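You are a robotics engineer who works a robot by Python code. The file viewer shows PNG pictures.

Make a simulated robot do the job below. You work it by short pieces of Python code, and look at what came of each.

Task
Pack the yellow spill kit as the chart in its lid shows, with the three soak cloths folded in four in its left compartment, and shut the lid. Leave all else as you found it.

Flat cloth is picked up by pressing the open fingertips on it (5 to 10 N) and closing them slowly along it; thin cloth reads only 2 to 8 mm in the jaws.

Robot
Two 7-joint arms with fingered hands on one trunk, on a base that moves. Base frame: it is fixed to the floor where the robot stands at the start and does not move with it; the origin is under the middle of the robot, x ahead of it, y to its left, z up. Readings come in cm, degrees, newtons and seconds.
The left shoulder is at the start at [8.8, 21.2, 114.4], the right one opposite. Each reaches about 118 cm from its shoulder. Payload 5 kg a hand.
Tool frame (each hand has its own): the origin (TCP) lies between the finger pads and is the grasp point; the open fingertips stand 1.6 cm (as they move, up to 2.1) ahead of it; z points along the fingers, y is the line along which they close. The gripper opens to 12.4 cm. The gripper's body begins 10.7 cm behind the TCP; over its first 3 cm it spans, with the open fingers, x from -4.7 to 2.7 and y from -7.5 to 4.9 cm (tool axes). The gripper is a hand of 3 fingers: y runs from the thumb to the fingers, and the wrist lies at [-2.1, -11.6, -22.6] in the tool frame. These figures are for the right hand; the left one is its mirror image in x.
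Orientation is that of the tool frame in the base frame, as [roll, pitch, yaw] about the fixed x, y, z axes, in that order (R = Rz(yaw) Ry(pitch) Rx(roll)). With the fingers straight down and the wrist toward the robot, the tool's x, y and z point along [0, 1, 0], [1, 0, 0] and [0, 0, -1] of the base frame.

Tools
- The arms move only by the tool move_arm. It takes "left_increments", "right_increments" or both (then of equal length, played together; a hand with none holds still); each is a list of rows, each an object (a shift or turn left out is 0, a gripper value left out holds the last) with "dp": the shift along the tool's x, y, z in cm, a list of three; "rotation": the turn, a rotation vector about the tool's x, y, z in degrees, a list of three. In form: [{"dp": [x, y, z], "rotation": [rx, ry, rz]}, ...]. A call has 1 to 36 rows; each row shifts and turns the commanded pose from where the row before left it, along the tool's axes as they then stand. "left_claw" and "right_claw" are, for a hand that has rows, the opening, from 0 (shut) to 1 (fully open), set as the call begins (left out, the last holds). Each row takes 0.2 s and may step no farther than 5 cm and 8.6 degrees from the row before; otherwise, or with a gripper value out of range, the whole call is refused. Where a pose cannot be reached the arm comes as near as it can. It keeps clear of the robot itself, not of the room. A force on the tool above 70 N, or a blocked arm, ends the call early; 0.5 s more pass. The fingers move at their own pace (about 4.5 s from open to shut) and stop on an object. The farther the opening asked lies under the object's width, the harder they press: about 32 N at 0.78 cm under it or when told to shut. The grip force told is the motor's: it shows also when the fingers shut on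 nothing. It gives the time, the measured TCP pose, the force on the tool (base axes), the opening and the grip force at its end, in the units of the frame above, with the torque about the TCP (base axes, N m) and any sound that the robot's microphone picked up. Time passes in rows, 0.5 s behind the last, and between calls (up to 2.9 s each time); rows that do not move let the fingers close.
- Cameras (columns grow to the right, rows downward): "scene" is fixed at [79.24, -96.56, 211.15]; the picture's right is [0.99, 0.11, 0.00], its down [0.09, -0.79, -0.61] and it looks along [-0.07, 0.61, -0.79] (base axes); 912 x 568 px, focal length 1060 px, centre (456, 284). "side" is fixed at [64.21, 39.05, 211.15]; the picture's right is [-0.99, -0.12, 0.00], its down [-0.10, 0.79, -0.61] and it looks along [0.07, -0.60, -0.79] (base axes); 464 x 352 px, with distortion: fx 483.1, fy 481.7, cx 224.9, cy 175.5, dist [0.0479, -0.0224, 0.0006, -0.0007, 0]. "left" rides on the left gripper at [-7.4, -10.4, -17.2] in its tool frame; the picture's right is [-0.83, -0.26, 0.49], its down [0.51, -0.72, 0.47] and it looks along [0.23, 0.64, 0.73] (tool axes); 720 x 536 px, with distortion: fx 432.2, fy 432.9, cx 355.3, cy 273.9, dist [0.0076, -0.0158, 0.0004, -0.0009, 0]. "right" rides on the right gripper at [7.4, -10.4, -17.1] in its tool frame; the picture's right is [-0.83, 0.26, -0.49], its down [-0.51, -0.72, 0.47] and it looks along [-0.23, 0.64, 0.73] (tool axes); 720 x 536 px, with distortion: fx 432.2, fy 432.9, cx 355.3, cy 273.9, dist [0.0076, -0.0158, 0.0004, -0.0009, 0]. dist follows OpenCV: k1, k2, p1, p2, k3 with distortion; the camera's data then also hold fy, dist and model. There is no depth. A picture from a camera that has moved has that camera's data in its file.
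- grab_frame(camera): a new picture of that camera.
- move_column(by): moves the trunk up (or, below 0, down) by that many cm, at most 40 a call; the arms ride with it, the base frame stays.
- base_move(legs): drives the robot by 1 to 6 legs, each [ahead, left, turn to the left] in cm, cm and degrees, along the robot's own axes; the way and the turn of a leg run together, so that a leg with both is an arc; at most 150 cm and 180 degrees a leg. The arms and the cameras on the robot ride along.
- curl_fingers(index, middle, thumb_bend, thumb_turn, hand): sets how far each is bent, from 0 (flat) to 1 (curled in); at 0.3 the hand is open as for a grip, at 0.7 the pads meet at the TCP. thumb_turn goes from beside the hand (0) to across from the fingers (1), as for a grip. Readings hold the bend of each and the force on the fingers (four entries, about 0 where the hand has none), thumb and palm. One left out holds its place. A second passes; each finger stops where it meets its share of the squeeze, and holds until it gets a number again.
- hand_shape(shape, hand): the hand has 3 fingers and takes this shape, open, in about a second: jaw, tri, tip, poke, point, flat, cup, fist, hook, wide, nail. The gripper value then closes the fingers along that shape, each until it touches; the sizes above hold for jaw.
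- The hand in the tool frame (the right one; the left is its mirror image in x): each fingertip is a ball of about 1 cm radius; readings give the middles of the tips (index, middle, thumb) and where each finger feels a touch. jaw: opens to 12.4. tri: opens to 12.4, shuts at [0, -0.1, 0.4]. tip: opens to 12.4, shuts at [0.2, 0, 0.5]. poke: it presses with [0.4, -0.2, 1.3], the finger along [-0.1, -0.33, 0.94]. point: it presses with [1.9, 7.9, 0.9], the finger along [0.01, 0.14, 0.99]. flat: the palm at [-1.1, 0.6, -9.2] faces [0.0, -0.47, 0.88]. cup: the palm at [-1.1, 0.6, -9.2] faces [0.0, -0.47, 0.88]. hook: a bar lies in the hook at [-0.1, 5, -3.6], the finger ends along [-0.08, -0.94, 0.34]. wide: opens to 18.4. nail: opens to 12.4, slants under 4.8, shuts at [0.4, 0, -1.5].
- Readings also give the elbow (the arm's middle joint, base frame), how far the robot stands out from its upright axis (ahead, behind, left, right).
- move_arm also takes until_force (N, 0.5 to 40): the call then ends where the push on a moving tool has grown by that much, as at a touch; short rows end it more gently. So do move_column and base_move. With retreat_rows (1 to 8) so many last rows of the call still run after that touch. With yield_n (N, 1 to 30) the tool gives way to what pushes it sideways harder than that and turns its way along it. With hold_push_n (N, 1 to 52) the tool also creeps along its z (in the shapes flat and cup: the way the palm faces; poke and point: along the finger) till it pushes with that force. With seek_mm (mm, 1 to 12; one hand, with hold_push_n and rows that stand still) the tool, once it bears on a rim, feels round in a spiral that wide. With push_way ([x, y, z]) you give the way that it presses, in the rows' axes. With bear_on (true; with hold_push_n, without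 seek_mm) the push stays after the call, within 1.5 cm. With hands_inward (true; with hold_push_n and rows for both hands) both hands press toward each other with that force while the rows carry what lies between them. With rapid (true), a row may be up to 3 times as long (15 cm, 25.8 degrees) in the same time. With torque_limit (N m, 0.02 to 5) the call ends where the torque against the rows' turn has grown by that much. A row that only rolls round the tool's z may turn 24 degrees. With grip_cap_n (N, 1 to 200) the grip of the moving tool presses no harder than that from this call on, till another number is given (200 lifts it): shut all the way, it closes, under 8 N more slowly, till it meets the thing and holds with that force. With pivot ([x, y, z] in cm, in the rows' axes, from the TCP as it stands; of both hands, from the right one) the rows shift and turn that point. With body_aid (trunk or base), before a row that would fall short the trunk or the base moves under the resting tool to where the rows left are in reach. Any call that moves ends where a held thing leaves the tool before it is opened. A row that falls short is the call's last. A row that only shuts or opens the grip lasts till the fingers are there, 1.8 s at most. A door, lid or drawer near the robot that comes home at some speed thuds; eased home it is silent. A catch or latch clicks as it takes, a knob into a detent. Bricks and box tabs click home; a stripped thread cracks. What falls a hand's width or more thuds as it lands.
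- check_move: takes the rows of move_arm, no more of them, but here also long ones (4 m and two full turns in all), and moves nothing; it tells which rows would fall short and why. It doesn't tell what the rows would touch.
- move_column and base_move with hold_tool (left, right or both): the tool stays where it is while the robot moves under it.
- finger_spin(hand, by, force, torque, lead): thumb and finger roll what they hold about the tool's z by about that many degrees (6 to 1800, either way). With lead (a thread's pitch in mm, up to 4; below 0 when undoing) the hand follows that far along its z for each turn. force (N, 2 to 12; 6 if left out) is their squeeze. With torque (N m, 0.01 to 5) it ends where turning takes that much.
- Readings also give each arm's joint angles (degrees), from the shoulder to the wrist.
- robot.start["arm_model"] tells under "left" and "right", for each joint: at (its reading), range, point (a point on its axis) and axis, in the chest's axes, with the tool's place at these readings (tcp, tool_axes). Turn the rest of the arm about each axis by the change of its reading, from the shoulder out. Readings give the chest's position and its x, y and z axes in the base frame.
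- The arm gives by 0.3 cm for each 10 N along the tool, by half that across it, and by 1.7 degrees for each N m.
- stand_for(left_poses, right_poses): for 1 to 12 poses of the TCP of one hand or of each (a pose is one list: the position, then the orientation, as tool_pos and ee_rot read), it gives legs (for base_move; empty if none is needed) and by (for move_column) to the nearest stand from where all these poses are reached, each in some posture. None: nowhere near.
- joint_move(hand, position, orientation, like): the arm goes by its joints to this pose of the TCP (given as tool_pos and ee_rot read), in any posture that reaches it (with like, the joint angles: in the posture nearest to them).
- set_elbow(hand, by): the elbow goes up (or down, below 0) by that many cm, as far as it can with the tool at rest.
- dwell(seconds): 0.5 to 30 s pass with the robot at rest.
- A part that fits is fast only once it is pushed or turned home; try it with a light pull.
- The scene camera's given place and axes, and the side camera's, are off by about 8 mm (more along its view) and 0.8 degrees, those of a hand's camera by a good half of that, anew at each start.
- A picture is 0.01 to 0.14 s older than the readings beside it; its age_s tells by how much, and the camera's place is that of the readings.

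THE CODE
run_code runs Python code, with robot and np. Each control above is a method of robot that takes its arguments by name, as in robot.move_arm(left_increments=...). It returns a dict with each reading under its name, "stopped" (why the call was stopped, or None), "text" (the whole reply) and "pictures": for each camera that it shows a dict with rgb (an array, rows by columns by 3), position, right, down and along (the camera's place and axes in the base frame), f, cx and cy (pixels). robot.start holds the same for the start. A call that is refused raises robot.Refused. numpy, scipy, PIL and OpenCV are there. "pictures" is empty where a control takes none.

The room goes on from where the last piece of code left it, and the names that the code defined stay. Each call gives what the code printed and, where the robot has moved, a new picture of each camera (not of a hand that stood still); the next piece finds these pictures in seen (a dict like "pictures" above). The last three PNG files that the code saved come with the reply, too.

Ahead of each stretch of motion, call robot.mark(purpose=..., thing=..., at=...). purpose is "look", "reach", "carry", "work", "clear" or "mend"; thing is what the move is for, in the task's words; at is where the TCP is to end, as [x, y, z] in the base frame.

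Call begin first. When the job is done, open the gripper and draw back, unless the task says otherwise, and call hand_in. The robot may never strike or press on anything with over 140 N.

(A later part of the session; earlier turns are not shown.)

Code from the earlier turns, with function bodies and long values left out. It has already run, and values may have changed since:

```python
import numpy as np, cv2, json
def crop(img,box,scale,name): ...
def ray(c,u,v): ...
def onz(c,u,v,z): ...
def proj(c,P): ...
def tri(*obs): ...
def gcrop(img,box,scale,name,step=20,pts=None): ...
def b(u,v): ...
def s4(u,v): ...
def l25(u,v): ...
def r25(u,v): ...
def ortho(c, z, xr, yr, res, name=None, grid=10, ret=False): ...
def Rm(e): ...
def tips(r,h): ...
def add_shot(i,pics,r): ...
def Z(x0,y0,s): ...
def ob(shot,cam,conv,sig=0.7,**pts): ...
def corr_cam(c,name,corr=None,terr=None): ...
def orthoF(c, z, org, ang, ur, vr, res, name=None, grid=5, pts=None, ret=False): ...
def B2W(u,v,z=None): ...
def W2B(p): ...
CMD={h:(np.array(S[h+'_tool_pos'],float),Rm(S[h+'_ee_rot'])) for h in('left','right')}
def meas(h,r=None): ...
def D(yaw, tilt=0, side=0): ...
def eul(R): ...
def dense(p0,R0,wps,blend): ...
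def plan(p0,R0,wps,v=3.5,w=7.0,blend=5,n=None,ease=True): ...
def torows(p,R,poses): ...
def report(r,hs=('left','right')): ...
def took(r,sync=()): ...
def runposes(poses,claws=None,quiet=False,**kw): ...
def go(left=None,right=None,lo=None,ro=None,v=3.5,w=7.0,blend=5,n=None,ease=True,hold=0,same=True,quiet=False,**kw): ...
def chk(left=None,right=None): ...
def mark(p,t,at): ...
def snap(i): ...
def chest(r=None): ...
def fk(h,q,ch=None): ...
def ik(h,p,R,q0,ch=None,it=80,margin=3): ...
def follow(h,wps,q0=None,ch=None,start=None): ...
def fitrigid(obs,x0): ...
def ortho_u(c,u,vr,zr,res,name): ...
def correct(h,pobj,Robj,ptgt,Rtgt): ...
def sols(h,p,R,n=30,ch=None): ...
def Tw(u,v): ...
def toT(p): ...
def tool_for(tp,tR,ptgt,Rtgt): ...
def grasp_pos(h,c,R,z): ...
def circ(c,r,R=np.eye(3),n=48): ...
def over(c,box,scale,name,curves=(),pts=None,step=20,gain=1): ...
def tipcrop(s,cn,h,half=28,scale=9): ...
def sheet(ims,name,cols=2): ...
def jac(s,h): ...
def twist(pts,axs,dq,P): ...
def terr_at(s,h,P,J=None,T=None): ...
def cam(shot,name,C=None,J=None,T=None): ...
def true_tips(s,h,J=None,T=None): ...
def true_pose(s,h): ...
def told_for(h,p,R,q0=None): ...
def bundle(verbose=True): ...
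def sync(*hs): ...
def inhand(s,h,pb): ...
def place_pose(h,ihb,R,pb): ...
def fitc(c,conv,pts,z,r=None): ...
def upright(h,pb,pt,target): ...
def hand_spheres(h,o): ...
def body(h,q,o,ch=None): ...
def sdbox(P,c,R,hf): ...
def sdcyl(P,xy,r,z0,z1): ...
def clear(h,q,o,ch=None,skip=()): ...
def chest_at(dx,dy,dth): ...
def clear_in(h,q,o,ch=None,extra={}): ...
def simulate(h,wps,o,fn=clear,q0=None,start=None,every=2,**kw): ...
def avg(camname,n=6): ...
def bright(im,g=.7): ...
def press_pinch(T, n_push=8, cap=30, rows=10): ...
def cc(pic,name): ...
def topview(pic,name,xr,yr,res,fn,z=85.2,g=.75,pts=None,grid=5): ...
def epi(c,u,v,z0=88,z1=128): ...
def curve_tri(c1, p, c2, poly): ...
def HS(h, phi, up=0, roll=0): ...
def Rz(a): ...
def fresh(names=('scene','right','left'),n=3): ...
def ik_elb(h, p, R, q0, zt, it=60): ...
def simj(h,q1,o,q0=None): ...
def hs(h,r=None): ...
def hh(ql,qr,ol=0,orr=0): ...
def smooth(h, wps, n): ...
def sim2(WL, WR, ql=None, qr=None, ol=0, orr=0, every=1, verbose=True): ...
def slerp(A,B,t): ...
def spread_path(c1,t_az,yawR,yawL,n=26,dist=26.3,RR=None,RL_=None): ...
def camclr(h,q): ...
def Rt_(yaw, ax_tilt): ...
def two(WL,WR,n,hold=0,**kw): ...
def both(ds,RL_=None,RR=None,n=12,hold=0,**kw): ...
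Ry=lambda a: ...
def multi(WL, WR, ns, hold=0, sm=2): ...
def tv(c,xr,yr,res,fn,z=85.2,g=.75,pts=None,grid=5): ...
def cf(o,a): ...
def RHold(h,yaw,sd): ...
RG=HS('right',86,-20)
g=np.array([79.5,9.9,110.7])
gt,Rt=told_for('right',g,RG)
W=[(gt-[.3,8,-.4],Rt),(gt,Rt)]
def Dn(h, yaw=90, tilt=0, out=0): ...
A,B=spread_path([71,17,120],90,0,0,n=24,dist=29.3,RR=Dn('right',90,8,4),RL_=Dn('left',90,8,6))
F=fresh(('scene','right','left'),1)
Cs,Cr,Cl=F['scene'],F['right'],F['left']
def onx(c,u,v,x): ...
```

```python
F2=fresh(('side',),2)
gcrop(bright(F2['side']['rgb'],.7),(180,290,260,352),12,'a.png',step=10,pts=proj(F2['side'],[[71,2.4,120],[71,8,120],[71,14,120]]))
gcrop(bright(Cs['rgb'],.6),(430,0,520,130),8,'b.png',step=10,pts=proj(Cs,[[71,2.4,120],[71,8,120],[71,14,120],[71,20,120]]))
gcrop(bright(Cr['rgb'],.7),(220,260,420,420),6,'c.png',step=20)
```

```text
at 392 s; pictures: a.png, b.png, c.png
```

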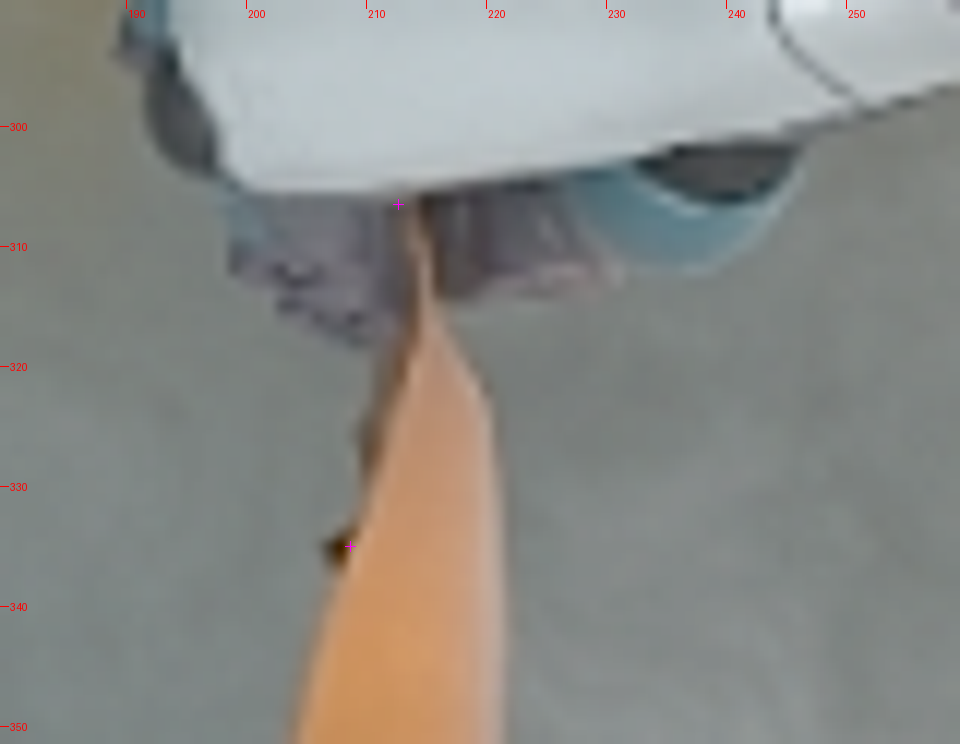

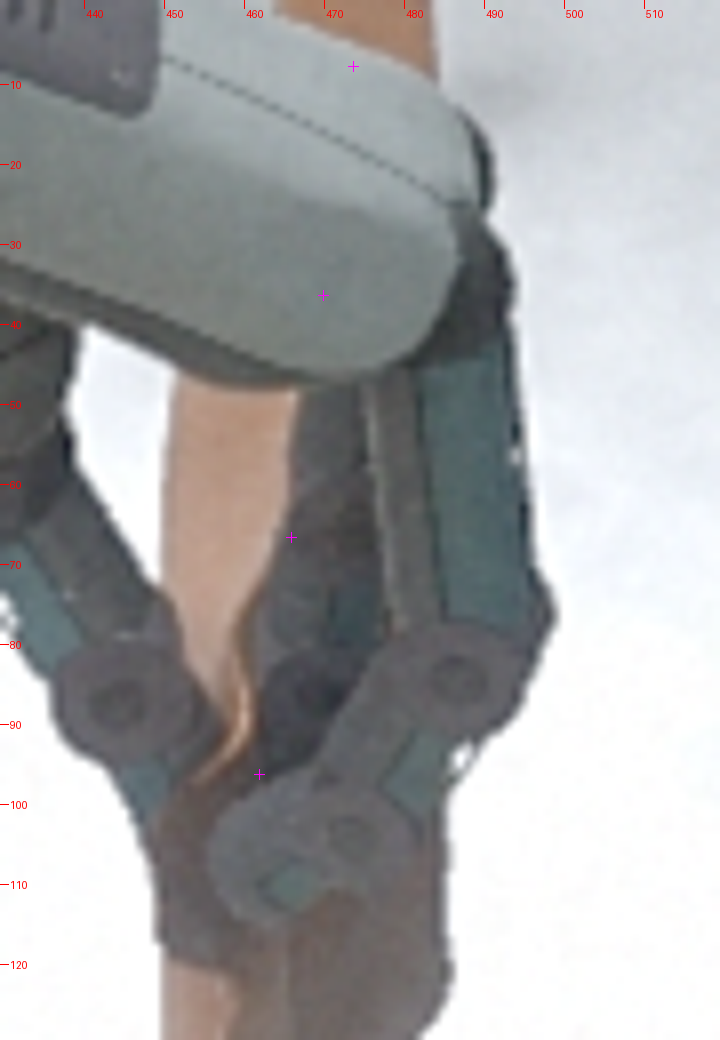

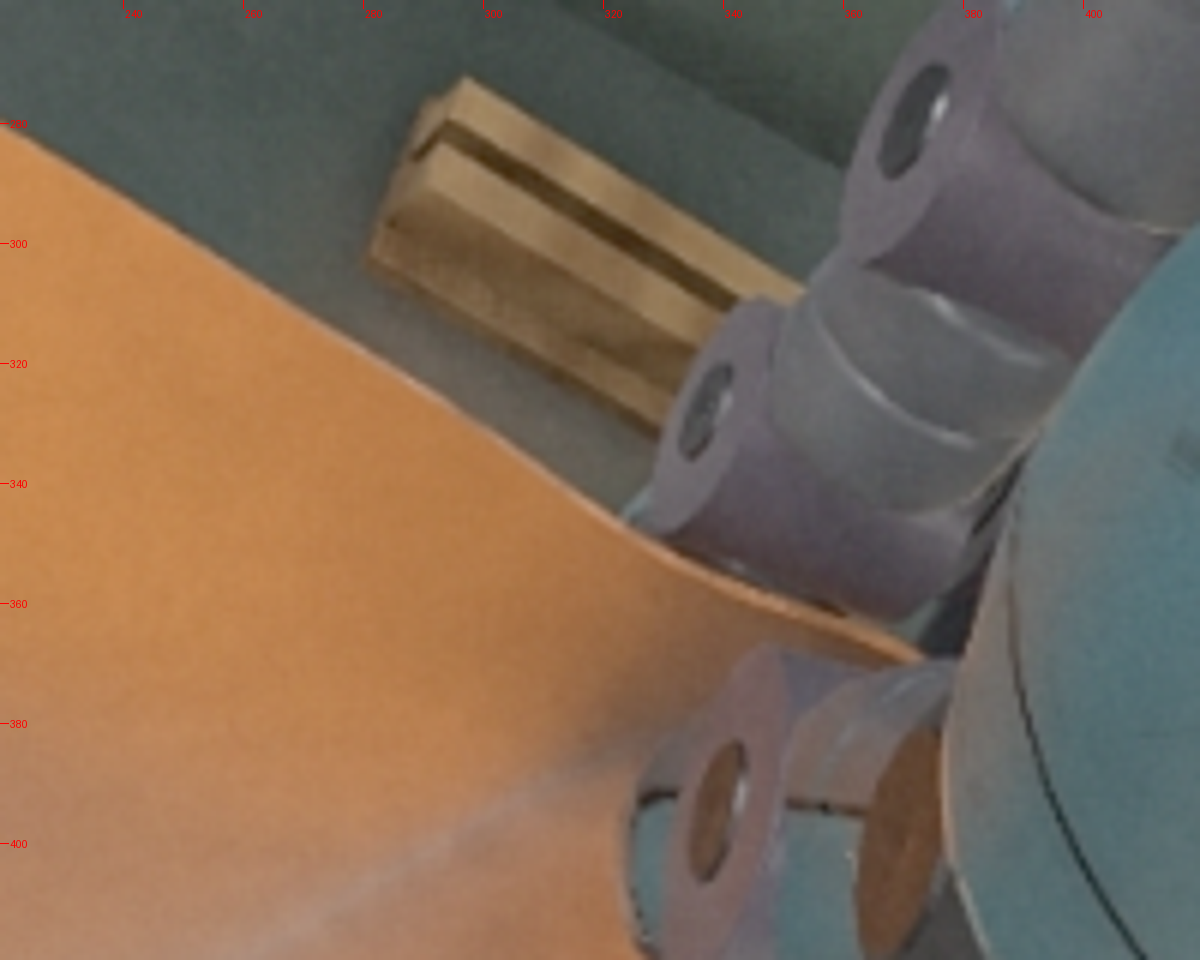

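```python
mark('carry','orange soak cloth',[62,17,120])
r=took(robot.base_move(legs=[[-9,0,0]]),sync=('left','right'));report(r,['left','right']);print(r['robot x, y, heading'])
pl,pr=CMD['left'][0],CMD['right'][0];print(np.linalg.norm(pl-pr))
A,B=two([(np.array([62,32.2,114.2]),Dn('left',90,10,1))],[(np.array([62,1.8,114.2]),Dn('right',90,10,-1))],8,3)
ql,qr=sim2(A,B,every=20)
mark('work','orange soak cloth',[62,17,114.2])
r=runposes({'left':A,'right':B});hs('left');hs('right')
```

```text
left pos [ 61.84  31.75 119.77] rot [172.1  -6.1  90.7] F [ 0.5  0.4 -0.7] T [-0.04  0.03 -0.1 ] open 0.0 grip 29.5 elb [ 22.  66. 129.] q [122.  81. -76. 137.  67. -83.  54.]
right pos [ 61.99   2.47 119.86] rot [171.9   3.9  89.8] F [-0.6  0.4 -0.4] T [-0.05 -0.1  -0.05] open 0.0 grip 30.2 elb [ 53. -42. 140.] q [ 132.   27.  -86.  129.   65. -101.   96.]
[4.27, -2.21, 0.2]
29.280522536320966
0 L [ 62.  32. 120.] [122.  81. -76. 137.  67. -82.  54.] [ 22.  66. 129.] R [ 62.   2. 120.] [ 131.   28.  -86.  129.   65. -101.   97.] [ 53. -42. 140.] hh 7.4
10 L [ 62.  32. 114.] [117.  87. -80. 139.  61. -71.  57.] [ 18.  67. 128.] R [ 62.   2. 114.] [126.  31. -89. 134.  55. -97. 101.] [ 53. -45. 135.] hh 11.2
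{'hh': (7.4, 0), 'ikL': (-0.0, 0), 'ikR': (-0.0, 0)}
left pos [ 61.87  32.2  114.24] rot [169.9  -0.9  90.2] F [ 0.2 -0.5 -0.4] T [-0.01  0.02 -0.05] open 0.0 grip 29.8 elb [ 17.  67. 127.] q [116.  87. -78. 139.  61. -71.  57.]
right pos [ 61.9    1.8  114.27] rot [169.8  -0.8  90.2] F [-0.5  1.1 -0.4] T [-0.04 -0.08 -0.05] open 0.0 grip 29.8 elb [ 53. -44. 135.] q [126.  30. -90. 134.  55. -97. 101.]
  | left joints allow a turn about the tool's z of: [230.0, -110.0] | right joints allow a turn about the tool's z of: [70.0, -260.0]
left open 0.0 grip 29.8 tips [[-0.89, -0.1, 0.42], [1.6, 0.43, 0.43], [0.41, -1.01, 0.25]] d 1.6 1.88 [0.0, 0.0, 0.0, 0.0, 0.0, 0.1]
right open 0.0 grip 29.8 tips [[0.88, 0.42, 0.54], [-1.73, 0.23, 0.33], [-0.19, -1.07, 0.37]] d 1.84 2.02 [0.0, 0.1, 0.0, 0.1, 0.0, 0.1]
at 396 s; pictures: scene, right, left, side
```

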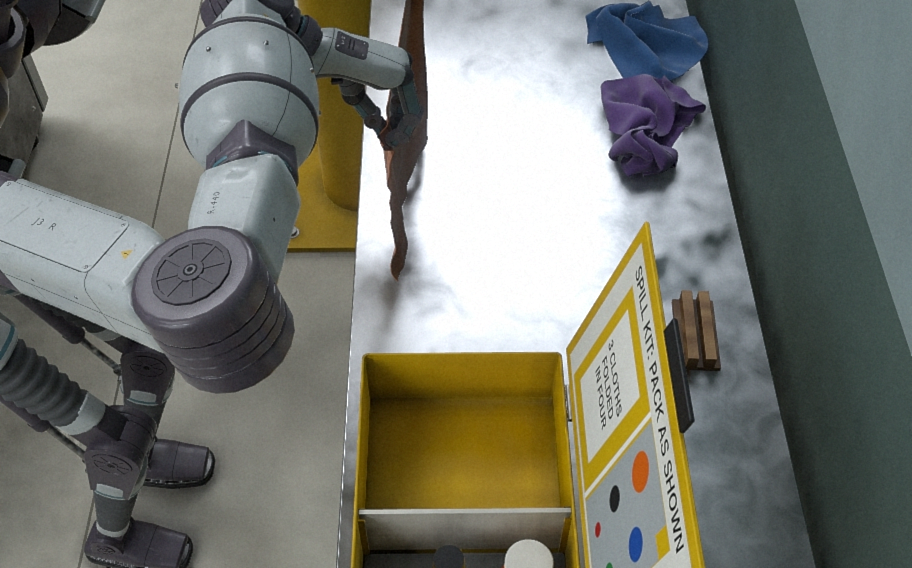

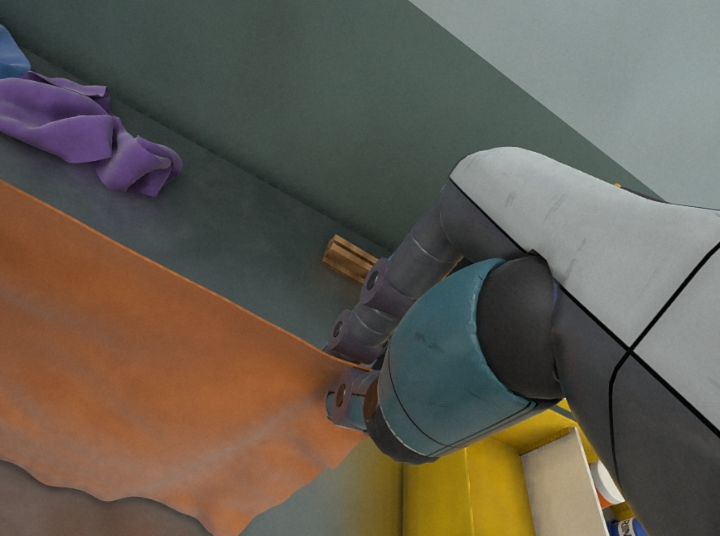

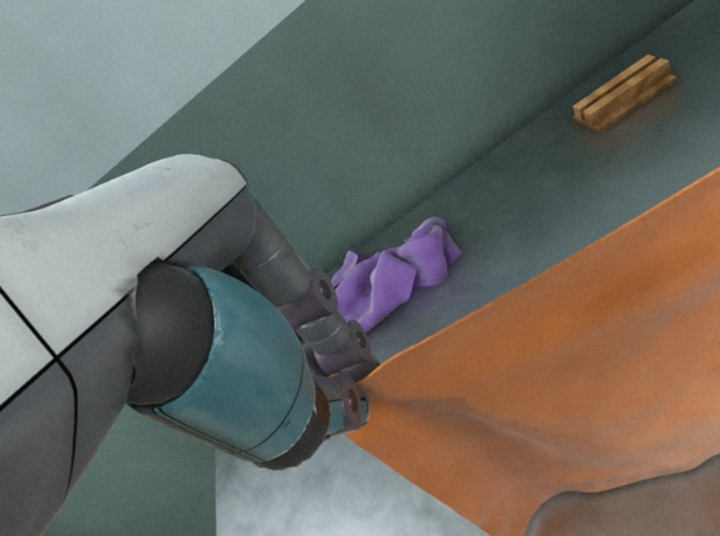

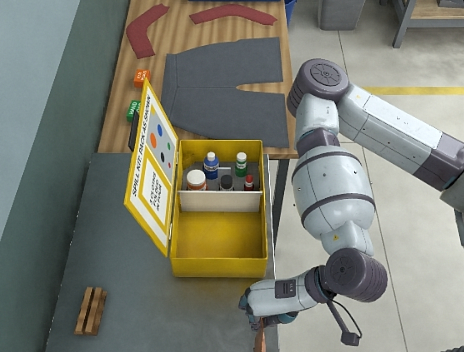

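```python
yl,yr=CMD['left'][0][1],CMD['right'][0][1]
def lay(pts,outl=1,outr=-1):
    return [(np.array([x,yl,z]),Dn('left',90,t,outl)) for x,z,t in pts],[(np.array([x,yr,z]),Dn('right',90,t,outr)) for x,z,t in pts]
WL,WR=lay([(68,111.8,8),(77,106,5),(87.5,97.5,5)])
A,B=multi(WL,WR,[4,5,6],1);ql,qr=sim2(A,B,every=20)
mark('work','orange soak cloth',[87.5,17,97.5])
r=runposes({'left':A,'right':B});hs('left');hs('right')
```

```text
0 L [ 62.  32. 114.] [116.  86. -79. 138.  61. -71.  57.] [ 18.  67. 128.] R [ 62.   2. 114.] [126.  31. -90. 133.  55. -97. 101.] [ 53. -45. 135.] hh 11.2
17 L [88. 32. 98.] [105.  60. -87.  99.  53. -56.  50.] [ 38.  59. 122.] R [88.  2. 98.] [113.  25. -97.  95.  46. -70.  81.] [ 56. -41. 125.] hh 11.2
{'ikL': (-0.0, 0), 'ikR': (-0.0, 0)}
left pos [87.44 32.21 97.69] rot [174.7  -1.   90. ] F [ 0.  -0.2 -0.2] T [-0.01  0.   -0.07] open 0.0 grip 29.6 elb [ 38.  59. 123.] q [106.  61. -87. 100.  53. -56.  50.]
right pos [87.38  1.72 97.61] rot [174.9  -0.9  90. ] F [-0.3  0.4 -0.6] T [ 0.02 -0.1   0.  ] open 0.0 grip 30.1 elb [ 56. -41. 125.] q [113.  26. -97.  96.  46. -70.  81.]
  | left joints allow a turn about the tool's z of: [190.0, -140.0] | right joints allow a turn about the tool's z of: [120.0, -210.0]
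left open 0.0 grip 29.6 tips [[-0.89, -0.1, 0.42], [1.6, 0.43, 0.43], [0.41, -1.01, 0.25]] d 1.6 1.88 [0.0, 0.1, 0.0, 0.0, 0.0, 0.0]
right open 0.0 grip 30.1 tips [[0.88, 0.42, 0.54], [-1.68, 0.34, 0.34], [-0.18, -1.1, 0.27]] d 1.87 2.08 [0.0, 0.1, 0.1, 0.1, 0.0, 0.1]
at 401 s; pictures: scene, right, left, side
```

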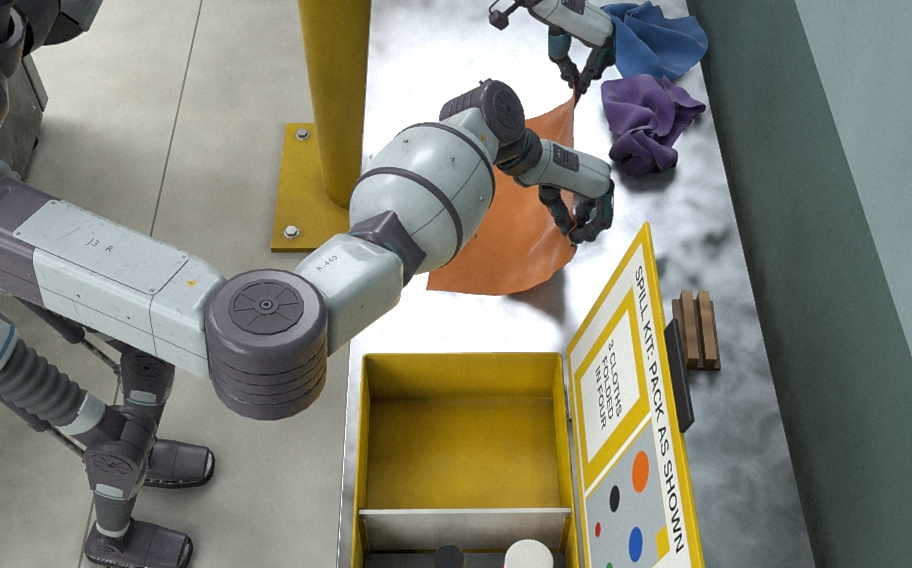

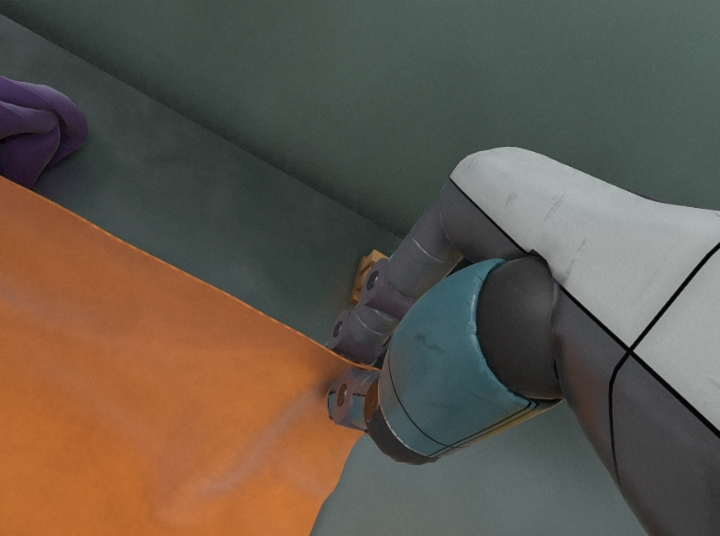

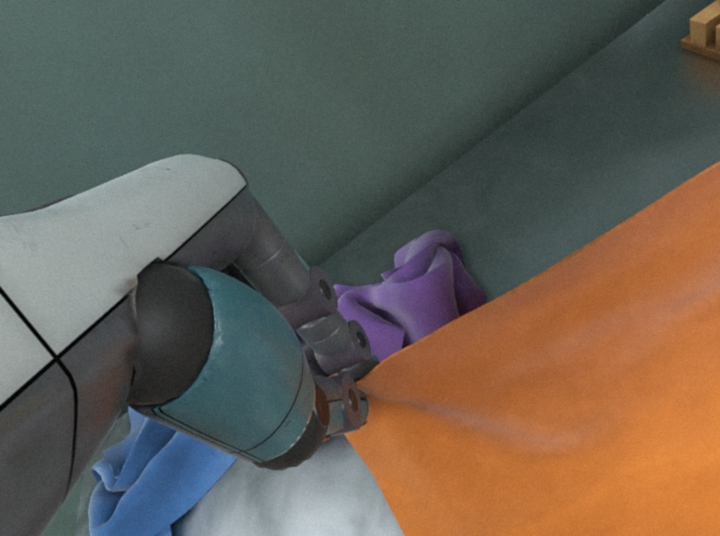

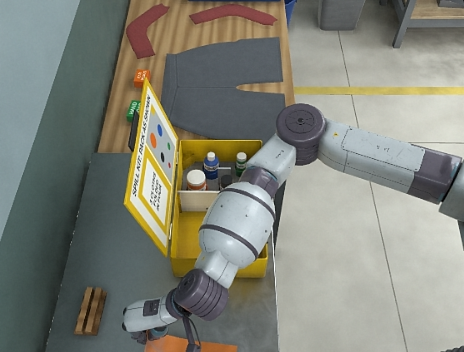

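```python
F=fresh(('scene','side'),1);Cs,Cd=F['scene'],F['side']
print([onz(Cs,u,v,85.2).round(1).tolist() for u,v in[(427,290),(430,272),(490,294)]],[onz(Cd,u,v,85.2).round(1).tolist() for u,v in[(237,346)]])
xe=onz(Cs,427,290,85.2)[0]
WL,WR=lay([(xe+17.5,97.2,12),(xe+12,96.8,28),(xe+6.5,93.2,42)])
A,B=multi(WL,WR,[3,5,5],1);ql,qr=sim2(A,B,every=20)
mark('work','orange soak cloth',[xe+2.3,17,88])
r=runposes({'left':A,'right':B})
```

```text
[[66.4, -2.1, 85.2], [66.5, 1.3, 85.2], [75.8, -1.9, 85.2]] [[66.0, -1.8, 85.2]]
0 L [87. 32. 97.] [105.  61. -87. 100.  52. -55.  51.] [ 37.  59. 123.] R [87.  2. 97.] [113.  26. -97.  96.  45. -70.  82.] [ 56. -41. 125.] hh 11.2
15 L [73. 32. 93.] [ 79.  78. -87. 127. -27. -53. 106.] [ 22.  65. 119.] R [73.  2. 93.] [ 103.   27. -113.  122.  -11.  -96.  110.] [ 54. -42. 117.] hh 11.2
{'Ltable': (6.3, 14), 'Rtable': (6.3, 14), 'ikL': (-0.0, 0), 'ikR': (-0.0, 0)}
left pos [72.93 32.17 93.35] rot [137.9  -1.   90.8] F [ 0.1  0.3 -0.5] T [ 0.   -0.04 -0.08] open 0.0 grip 30.3 elb [ 22.  65. 119.] q [ 78.  78. -86. 127. -27. -53. 106.]
right pos [72.85  1.79 93.31] rot [138.   -1.   90.7] F [-1.6  0.2 -0.7] T [ 0.02 -0.18 -0.06] open 0.0 grip 30.3 elb [ 54. -42. 117.] q [ 103.   27. -113.  123.  -11.  -96.  110.]
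  | left joints allow a turn about the tool's z of: [50.0, -110.0] | right joints allow a turn about the tool's z of: [110.0, -110.0]
at 407 s; pictures: scene, right, left, side
```

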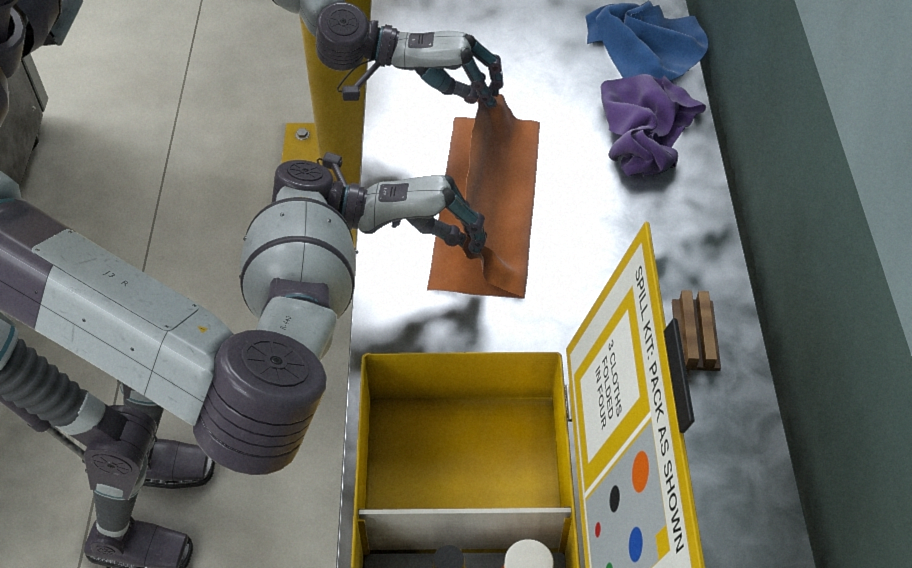

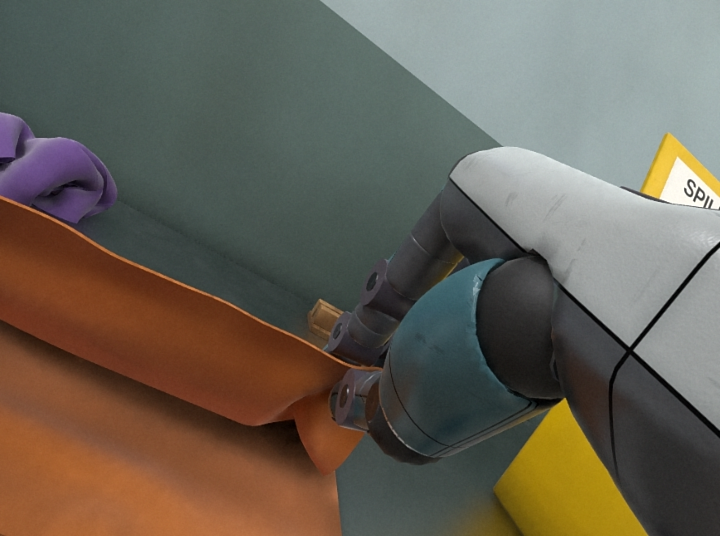

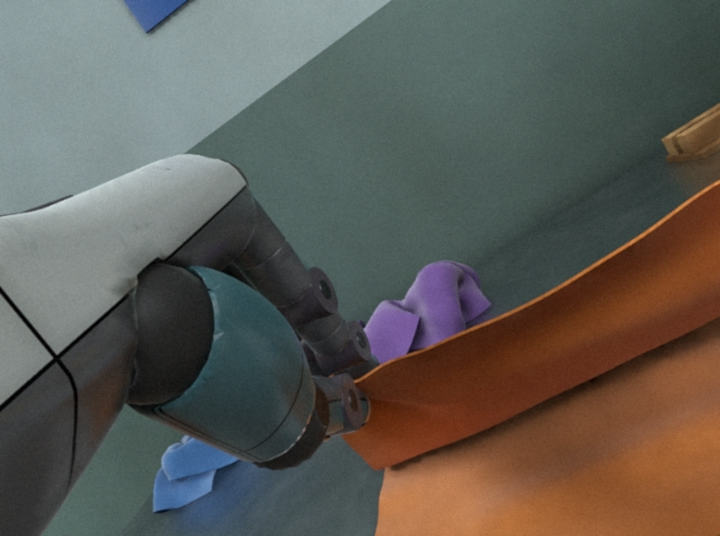

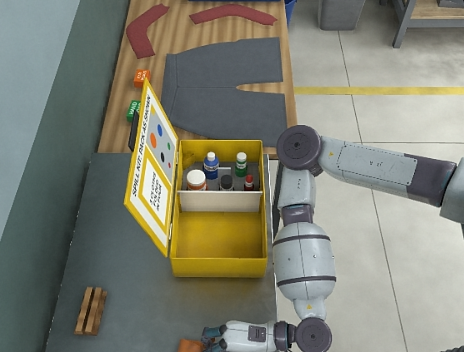

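```python
F=fresh(('scene',),3);Cs=F['scene']
gcrop(bright(Cs['rgb'],.65),(410,85,560,310),5,'a.png',step=10)
print([onz(Cs,u,v,85.2).round(1).tolist() for u,v in[(427.5,290),(454,117.5),(524,298),(539.5,122),(441,205),(532,210)]])
```

```text
[[66.5, -2.1, 85.2], [66.9, 35.0, 85.2], [80.9, -2.2, 85.2], [81.5, 35.3, 85.2], [66.8, 15.0, 85.2], [81.2, 15.3, 85.2]]
at 410 s; pictures: a.png
```

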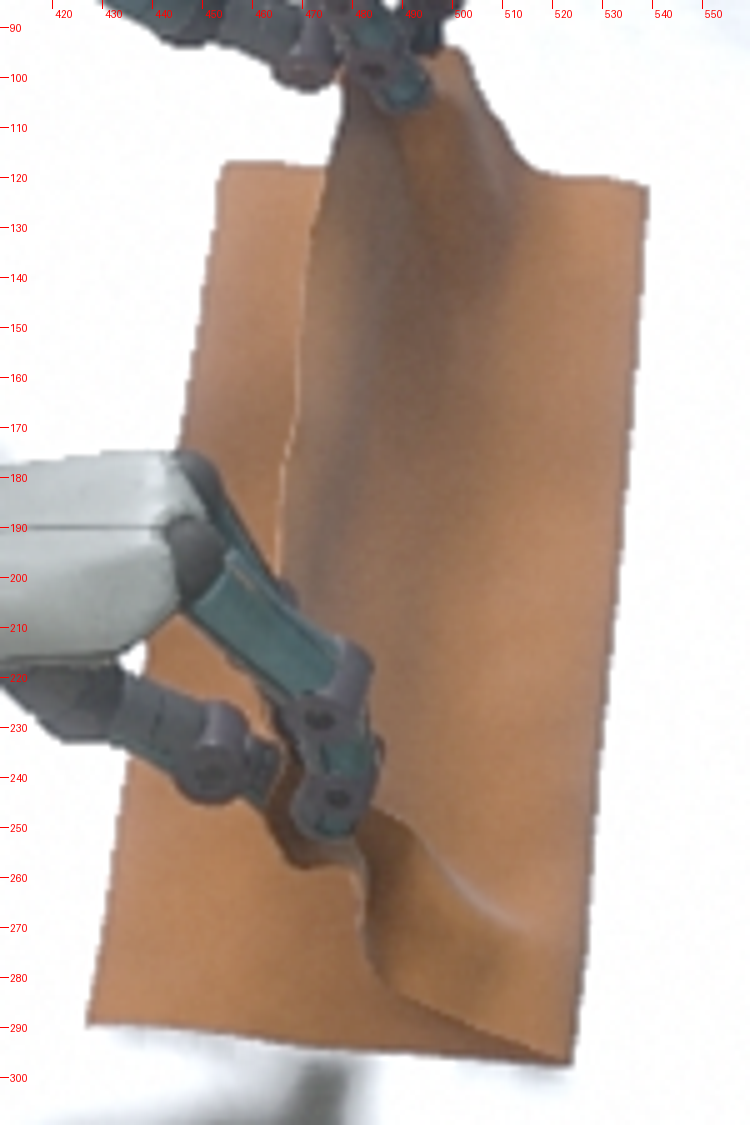

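```python
F=fresh(('right','left'),1);Cr,Cl=F['right'],F['left']
tS=[(478,100),(475,118),(471,135),(469,165),(466,185),(465,200)]
for p in [(0,196),(100,245),(200,291),(300,340)]: print('top R',curve_tri(Cr,p,Cs,tS+[(463,235)]))
for p in [(400,356),(500,316),(600,262),(700,195)]: print('top L',curve_tri(Cl,p,Cs,tS))
sS=[(467,257),(479,259),(483,270),(485,281),(500,288),(524,298)]
for p in [(360,440),(345,460),(326,474),(310,455),(296,420)]: print('side R',curve_tri(Cr,p,Cs,sS))
print('side L',[curve_tri(Cl,p,Cs,[(499,94),(505,101),(512,116),(520,119)]) for p in[(345,437),(360,455),(378,470)]])
print([onz(Cl,u,v,85.3).round(1).tolist() for u,v in[(385,468),(480,432),(600,378),(719,332)]])
```

```text
top R (array([70.98, 17.49, 93.45]), 0.01)
top R (array([70.99, 13.9 , 93.62]), 0.02)
top R (array([71.03,  9.99, 93.84]), 0.02)
top R (array([71.21,  5.62, 94.02]), 0.05)
top L (array([71.16, 28.56, 93.49]), 0.03)
top L (array([70.83, 24.24, 93.03]), 0.03)
top L (array([70.85, 20.17, 92.98]), 0.03)
top L (array([71.02, 16.19, 93.25]), 0.01)
side R (array([79.81, -3.16, 87.06]), 0.0)
side R (array([74.77, -0.72, 88.11]), 0.01)
side R (array([74.83, -0.28, 86.88]), 0.0)
side R (array([72.75,  1.87, 88.69]), 0.0)
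side R (array([74.13,  2.45, 88.73]), 0.66)
side L [(array([75.59, 34.97, 89.43]), 0.01), (array([76.17, 35.15, 87.79]), 0.02), (array([77.87, 35.58, 85.47]), 0.0)]
[[78.0, 35.2, 85.3], [77.0, 28.6, 85.3], [76.6, 21.6, 85.3], [75.6, 16.1, 85.3]]
at 410 s; pictures: none, as the robot has not moved
```

```python
yr-=.2
WL,WR=lay([(70.2,90.3,46),(68.7,88.15,47)])
A,B=multi(WL,WR,[3,3],0);ql,qr=sim2(A,B,verbose=False,ol=2,orr=2)
mark('work','orange soak cloth',[68.7,17,88.15])
r=runposes({'left':A,'right':B},quiet=True)
mark('clear','orange soak cloth',[63,17,96])
r=go(left=[],right=[],n=4,lo=2.0,ro=2.0)
WL,WR=lay([(63.5,88.6,46),(62,96,35)])
A,B=multi(WL,WR,[4,4],0);ql,qr=sim2(A,B,verbose=False,ol=2,orr=2)
r=runposes({'left':A,'right':B})
```

```text
{'Ltable': (0.5, 7), 'Rbox': (6.8, 5), 'Rtable': (0.5, 7), 'ikL': (-0.0, 0), 'ikR': (-0.0, 0)}
left pos [68.64 32.18 88.23] rot [132.9  -0.8  90.7] F [-0.1  0.4 -0.6] T [-0.02 -0.09 -0.07] open 1.99 grip 0.1 elb [ 21.  65. 117.] q [ 69.  77. -88. 126. -45. -59. 117.]
right pos [68.63  1.6  88.28] rot [133.2  -0.8  90.8] F [-2.3  0.3 -0.5] T [ 0.01 -0.19 -0.12] open 2.1 grip 0.0 elb [ 53. -41. 112.] q [  98.   25. -119.  122.  -22. -103.  113.]
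  | left joints allow a turn about the tool's z of: [70.0, -130.0] | right joints allow a turn about the tool's z of: [140.0, -130.0]
{'Ltable': (0.5, 0), 'Rbox': (7.0, 0), 'Rtable': (0.5, 0), 'ikL': (-0.4, 9), 'ikR': (-0.0, 0)}
left pos [61.91 32.16 96.12] rot [144.8  -0.9  90.5] F [ 0.   0.3 -0.9] T [-0.03 -0.13 -0.05] open 1.99 grip 0.0 elb [ 15.  67. 124.] q [ 75.  89. -84. 142. -20. -55. 101.]
right pos [61.99  1.53 96.09] rot [144.7  -0.9  90.7] F [-1.7 -0.2 -0.6] T [ 0.02 -0.23 -0.03] open 2.1 grip 0.1 elb [ 51. -44. 110.] q [  92.   30. -101.  137.  -10. -107.   97.]
  | left joints allow a turn about the tool's z of: [40.0, -20.0] | right joints allow a turn about the tool's z of: [10.0, -120.0]
at 416 s; pictures: scene, right, left, side
```

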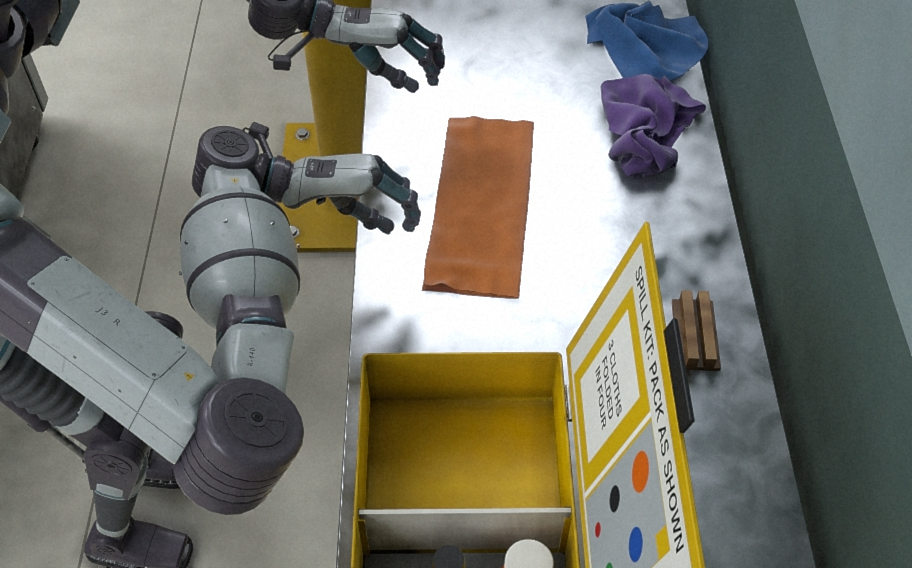

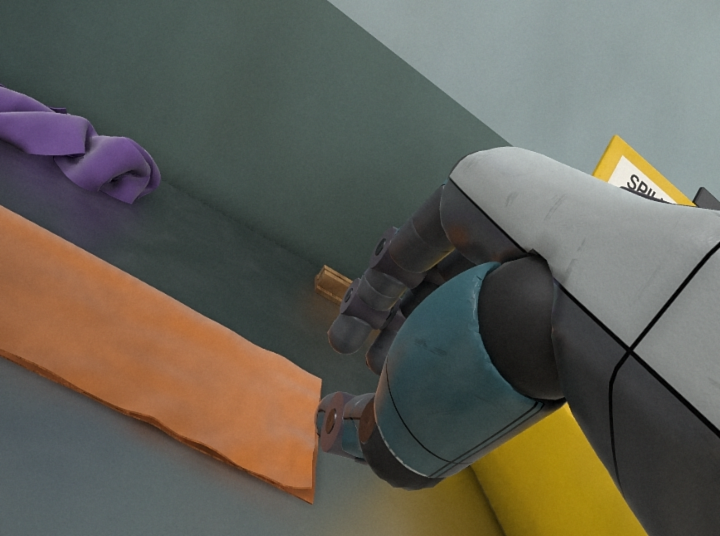

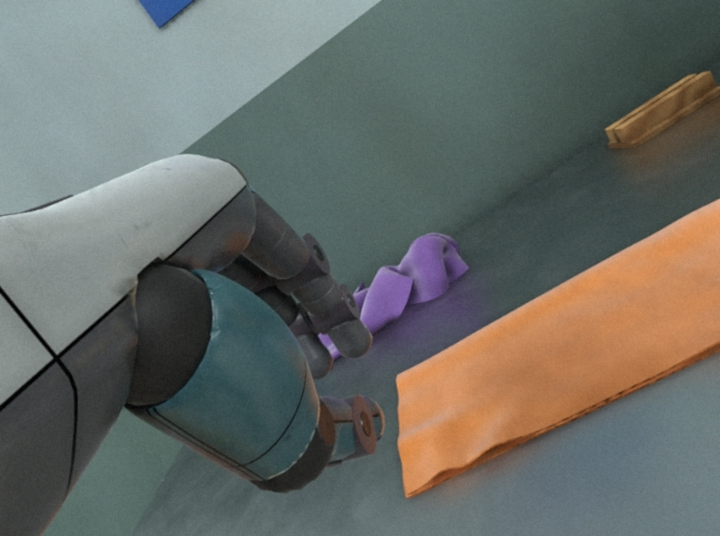

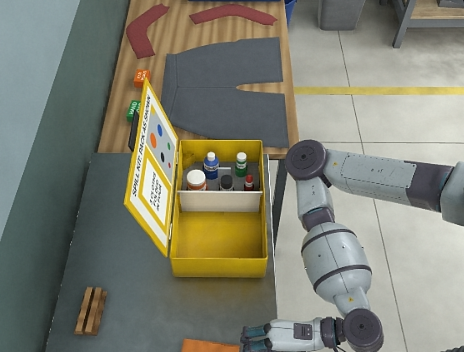

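```python
F=fresh(('scene',),3);Cs=F['scene']
gcrop(bright(Cs['rgb'],.65),(410,100,550,310),5,'a.png',step=10)
Q=np.array([onz(Cs,u,v,85.3) for u,v in[(423,290),(448.5,118),(533.5,122),(518.5,298)]]);print(Q.round(1),Q.mean(0))
cen=Q.mean(0);pc=np.array([cen[0]-.15,cen[1],86.8])
W=[(np.array([68,10,99.]),D(135,10)),(pc+[0,0,5],D(180)),(pc,D(180)),(pc+[0,0,30],D(170))]
q=follow('right',W);simulate('right',W,6)
```

```text
[[65.9 -2.2 85.3]
 [66.  34.7 85.3]
 [80.5 35.1 85.3]
 [80.1 -2.4 85.3]] [73.11 16.31 85.3 ]
[68. 10. 99.] err 0.0 0.0 q [112.  33. -97. 120.  45. -52.  58.] elb [ 53. -46. 124.] wr [ 59.  -2. 119.]
[73. 16. 92.] err 0.0 0.0 q [ 112.   18. -101.   89.  104.  -44.  -28.] elb [ 58. -35. 124.] wr [ 75.   5. 114.]
[73. 16. 87.] err 0.0 0.0 q [ 109.   17. -103.   87.  103.  -41.  -29.] elb [ 57. -34. 121.] wr [ 75.   5. 109.]
[ 73.  16. 117.] err 0.0 0.0 q [130.  20. -95.  92. 110. -53. -11.] elb [ 56. -36. 138.] wr [ 73.   5. 139.]
{'table': (2.9, [73.0, 16.0, 89.0]), 'ik': (np.float64(-0.0), [62.0, 2.0, 96.0])} q [130.  20. -95.  92. 111. -53. -11.] elb [ 56. -36. 139.]
at 416 s; pictures: a.png
```

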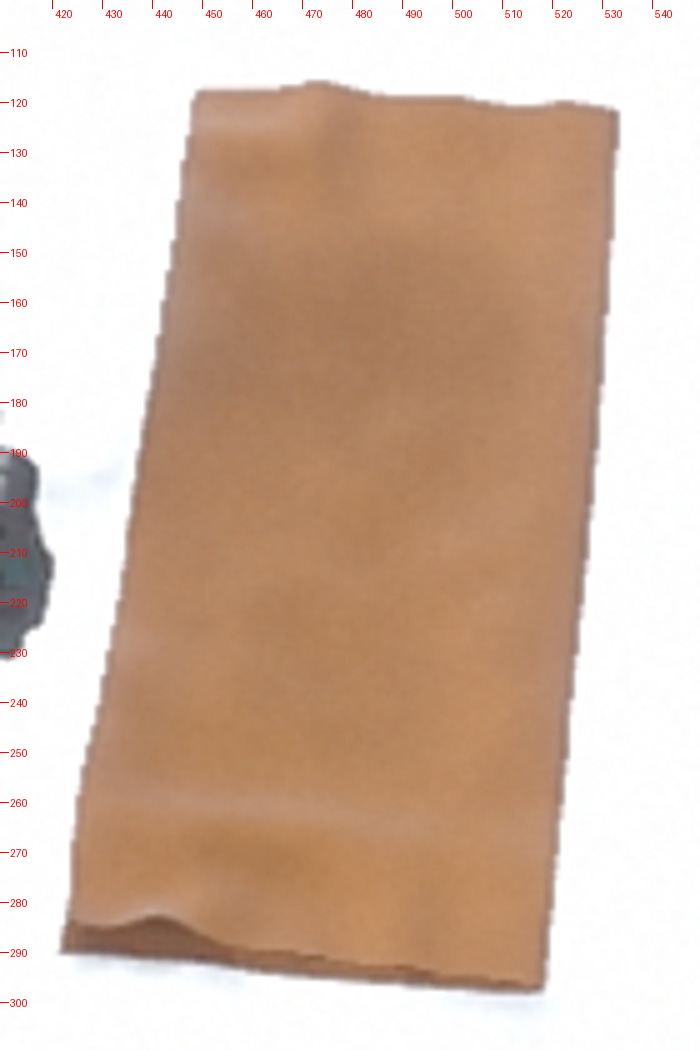

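```python
tR=told_for('right',pc,D(179.6),q)
W=[(np.array([68,10,97.]),D(135,10)),(tR[0]+[0,0,4],tR[1]),(tR[0]+[0,0,1.0],tR[1])]
mark('reach','orange soak cloth',pc.round(1).tolist())
r=go(right=W,ro=7,blend=3,quiet=True)
r=press_pinch({'right':tR},rows=14);hs('right')
mark('work','orange soak cloth',(pc+[0,0,20]).round(1).tolist())
r=go(right=[(tR[0]+[0,0,7],tR[1])],v=1.2,hold=1);hs('right')
```

```text
right pos [73.05 15.99 86.97] rot [-179.9    0.   179.2] F [ 1.1 -0.3  8.4] T [-0.03 -0.01 -0.02] open 0.0 grip 30.1 elb [ 57. -34. 122.] q [ 109.   18. -103.   87.  103.  -41.  -28.]
  | right joints allow a turn about the tool's z of: [20.0, -150.0]
right [[0.82, 0.48, 0.44], [-1.11, 0.43, 0.56], [0.04, -1.18, 0.51]] [0.0, 0.0, 0.0, 0.0, 0.0, 0.0] [0.7, 0.71, 0.7, 1.0]
right open 0.0 grip 30.1 tips [[0.82, 0.48, 0.44], [-1.11, 0.43, 0.56], [0.04, -1.18, 0.51]] d 1.84 1.98 [0.0, 0.0, 0.0, 0.0, 0.0, 0.0]
right pos [73.   15.99 93.39] rot [-179.9   -0.1  179.2] F [-0.2 -0.1 -0.4] T [ 0.03 -0.02 -0.02] open 0.0 grip 30.9 elb [ 57. -35. 125.] q [ 113.   19. -101.   89.  105.  -44.  -26.]
  | right joints allow a turn about the tool's z of: [180.0, -150.0]
  off target right [-0.05 -0.04 -0.4 ]
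right open 0.0 grip 30.9 tips [[0.82, 0.48, 0.44], [-1.11, 0.43, 0.56], [0.04, -1.18, 0.51]] d 1.84 1.98 [0.0, 0.1, 0.0, 0.0, 0.0, 0.0]
at 430 s; pictures: scene, right, side
```

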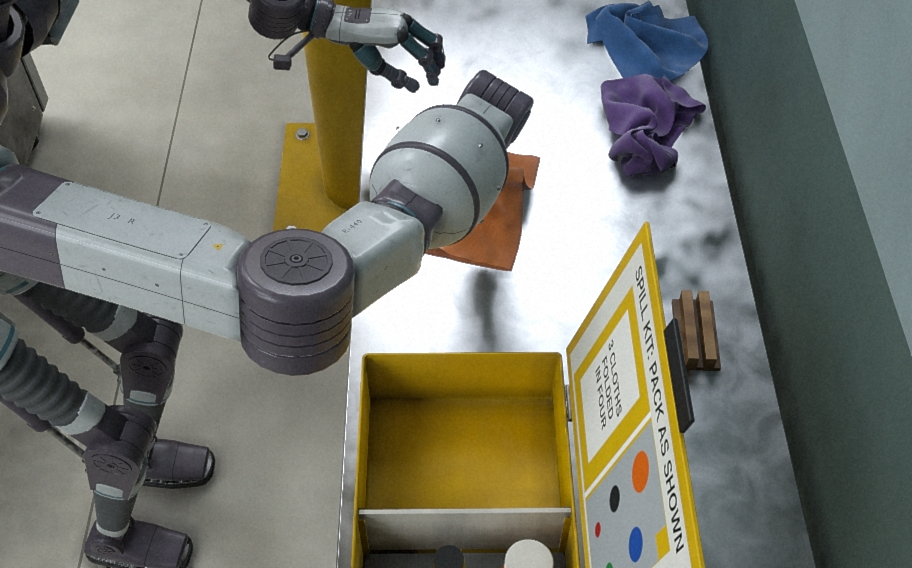

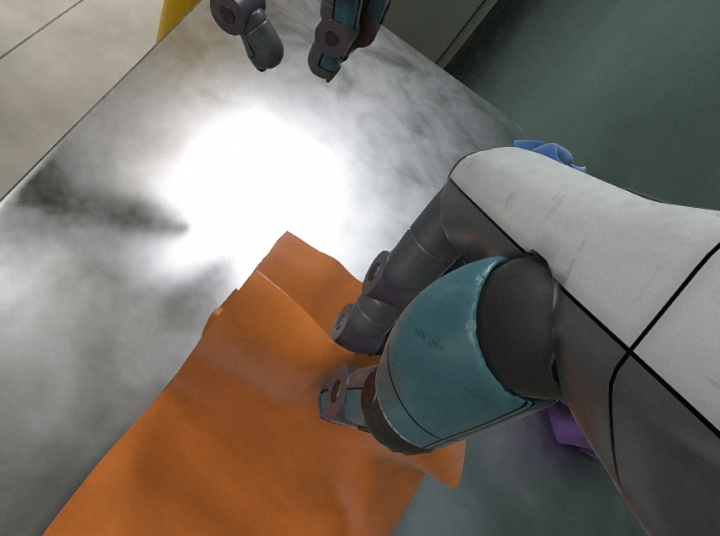

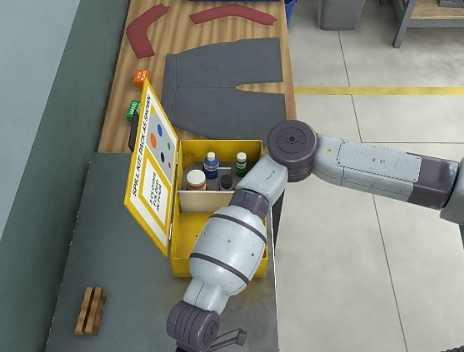

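```python
F=fresh(('left',),2);Cl=F['left']
gcrop(bright(Cl['rgb'],.7),(380,60,720,480),3,'a.png',step=20)
```

```text
at 430 s; pictures: a.png
```

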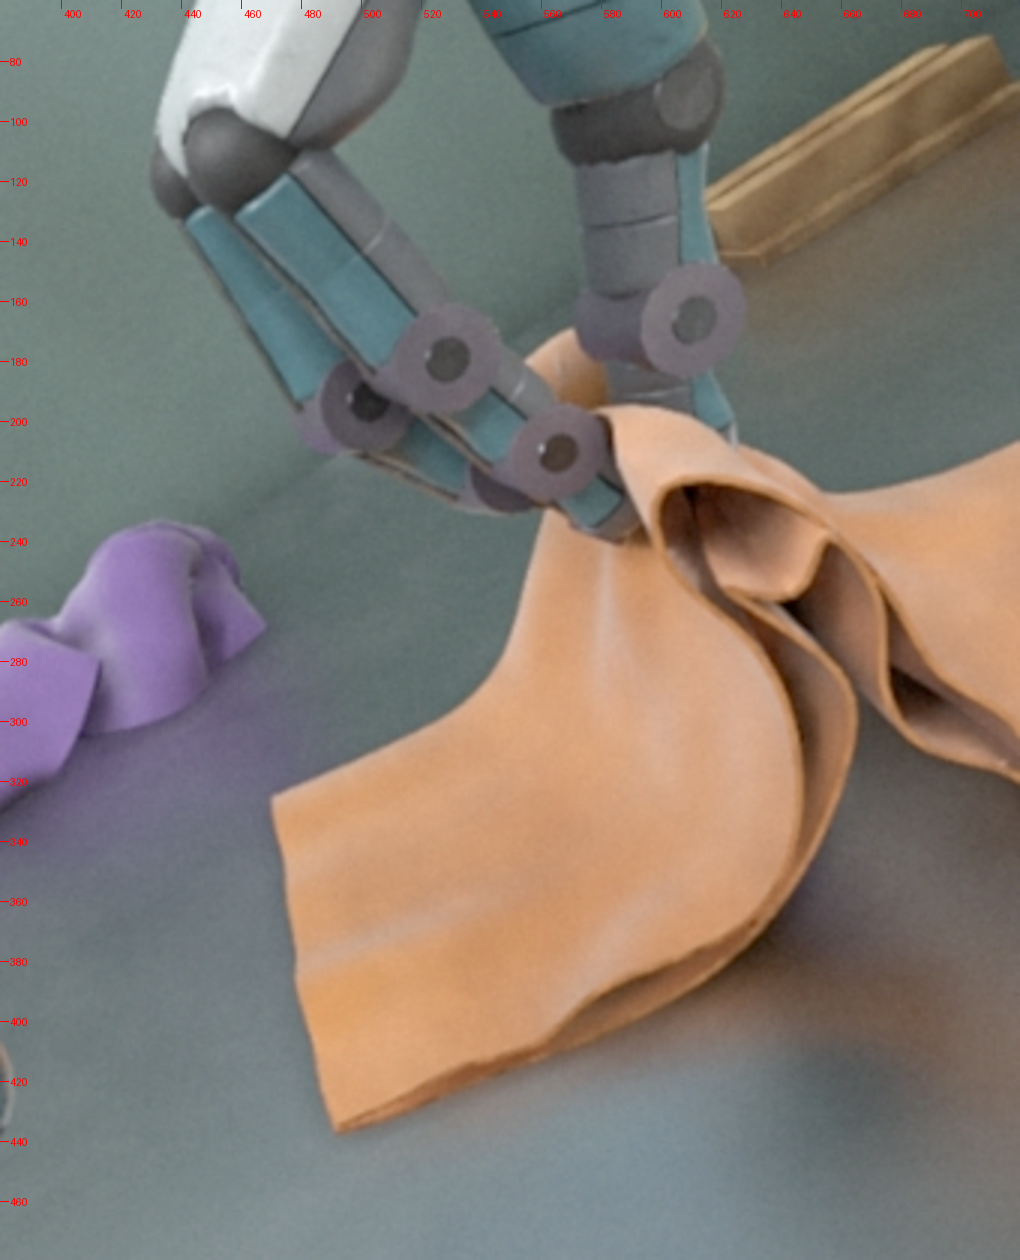

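```python
W=[(np.array([73,16,105.]),D(178)),(np.array([74,8,116.]),D(140))]
follow('right',W)
mark('carry','orange soak cloth',[74,8,116])
A=smooth('right',W,16);r=runposes({'right':A+[A[-1]]*2});hs('right')
F=fresh(('left','scene'),1);Cl=F['left']
gcrop(bright(Cl['rgb'],.7),(400,0,720,300),3.5,'a.png',step=20)
```

```text
[ 73.  16. 105.] err 0.0 0.0 q [121.  20. -97.  92. 109. -50. -22.] elb [ 57. -36. 131.] wr [ 75.   4. 128.]
[ 74.   8. 116.] err 0.0 0.0 q [ 139.   28. -106.  105.   93.  -47.   30.] elb [ 51. -43. 144.] wr [ 68.  -2. 139.]
right pos [ 74.     7.95 115.6 ] rot [179.9  -0.1 140. ] F [-0.4 -0.1 -0.6] T [ 0.05 -0.06 -0.02] open 0.0 grip 30.4 elb [ 51. -43. 144.] q [ 139.   28. -106.  105.   92.  -47.   30.]
  | right joints allow a turn about the tool's z of: [180.0, -180.0]
  off target right [ 0.   -0.05 -0.4 ]
right open 0.0 grip 30.4 tips [[0.82, 0.48, 0.44], [-1.76, 0.08, 0.4], [-0.01, -1.24, 0.54]] d 1.91 2.2 [0.0, 0.0, 0.0, 0.0, 0.0, 0.0]
at 435 s; pictures: scene, right, side, a.png
```

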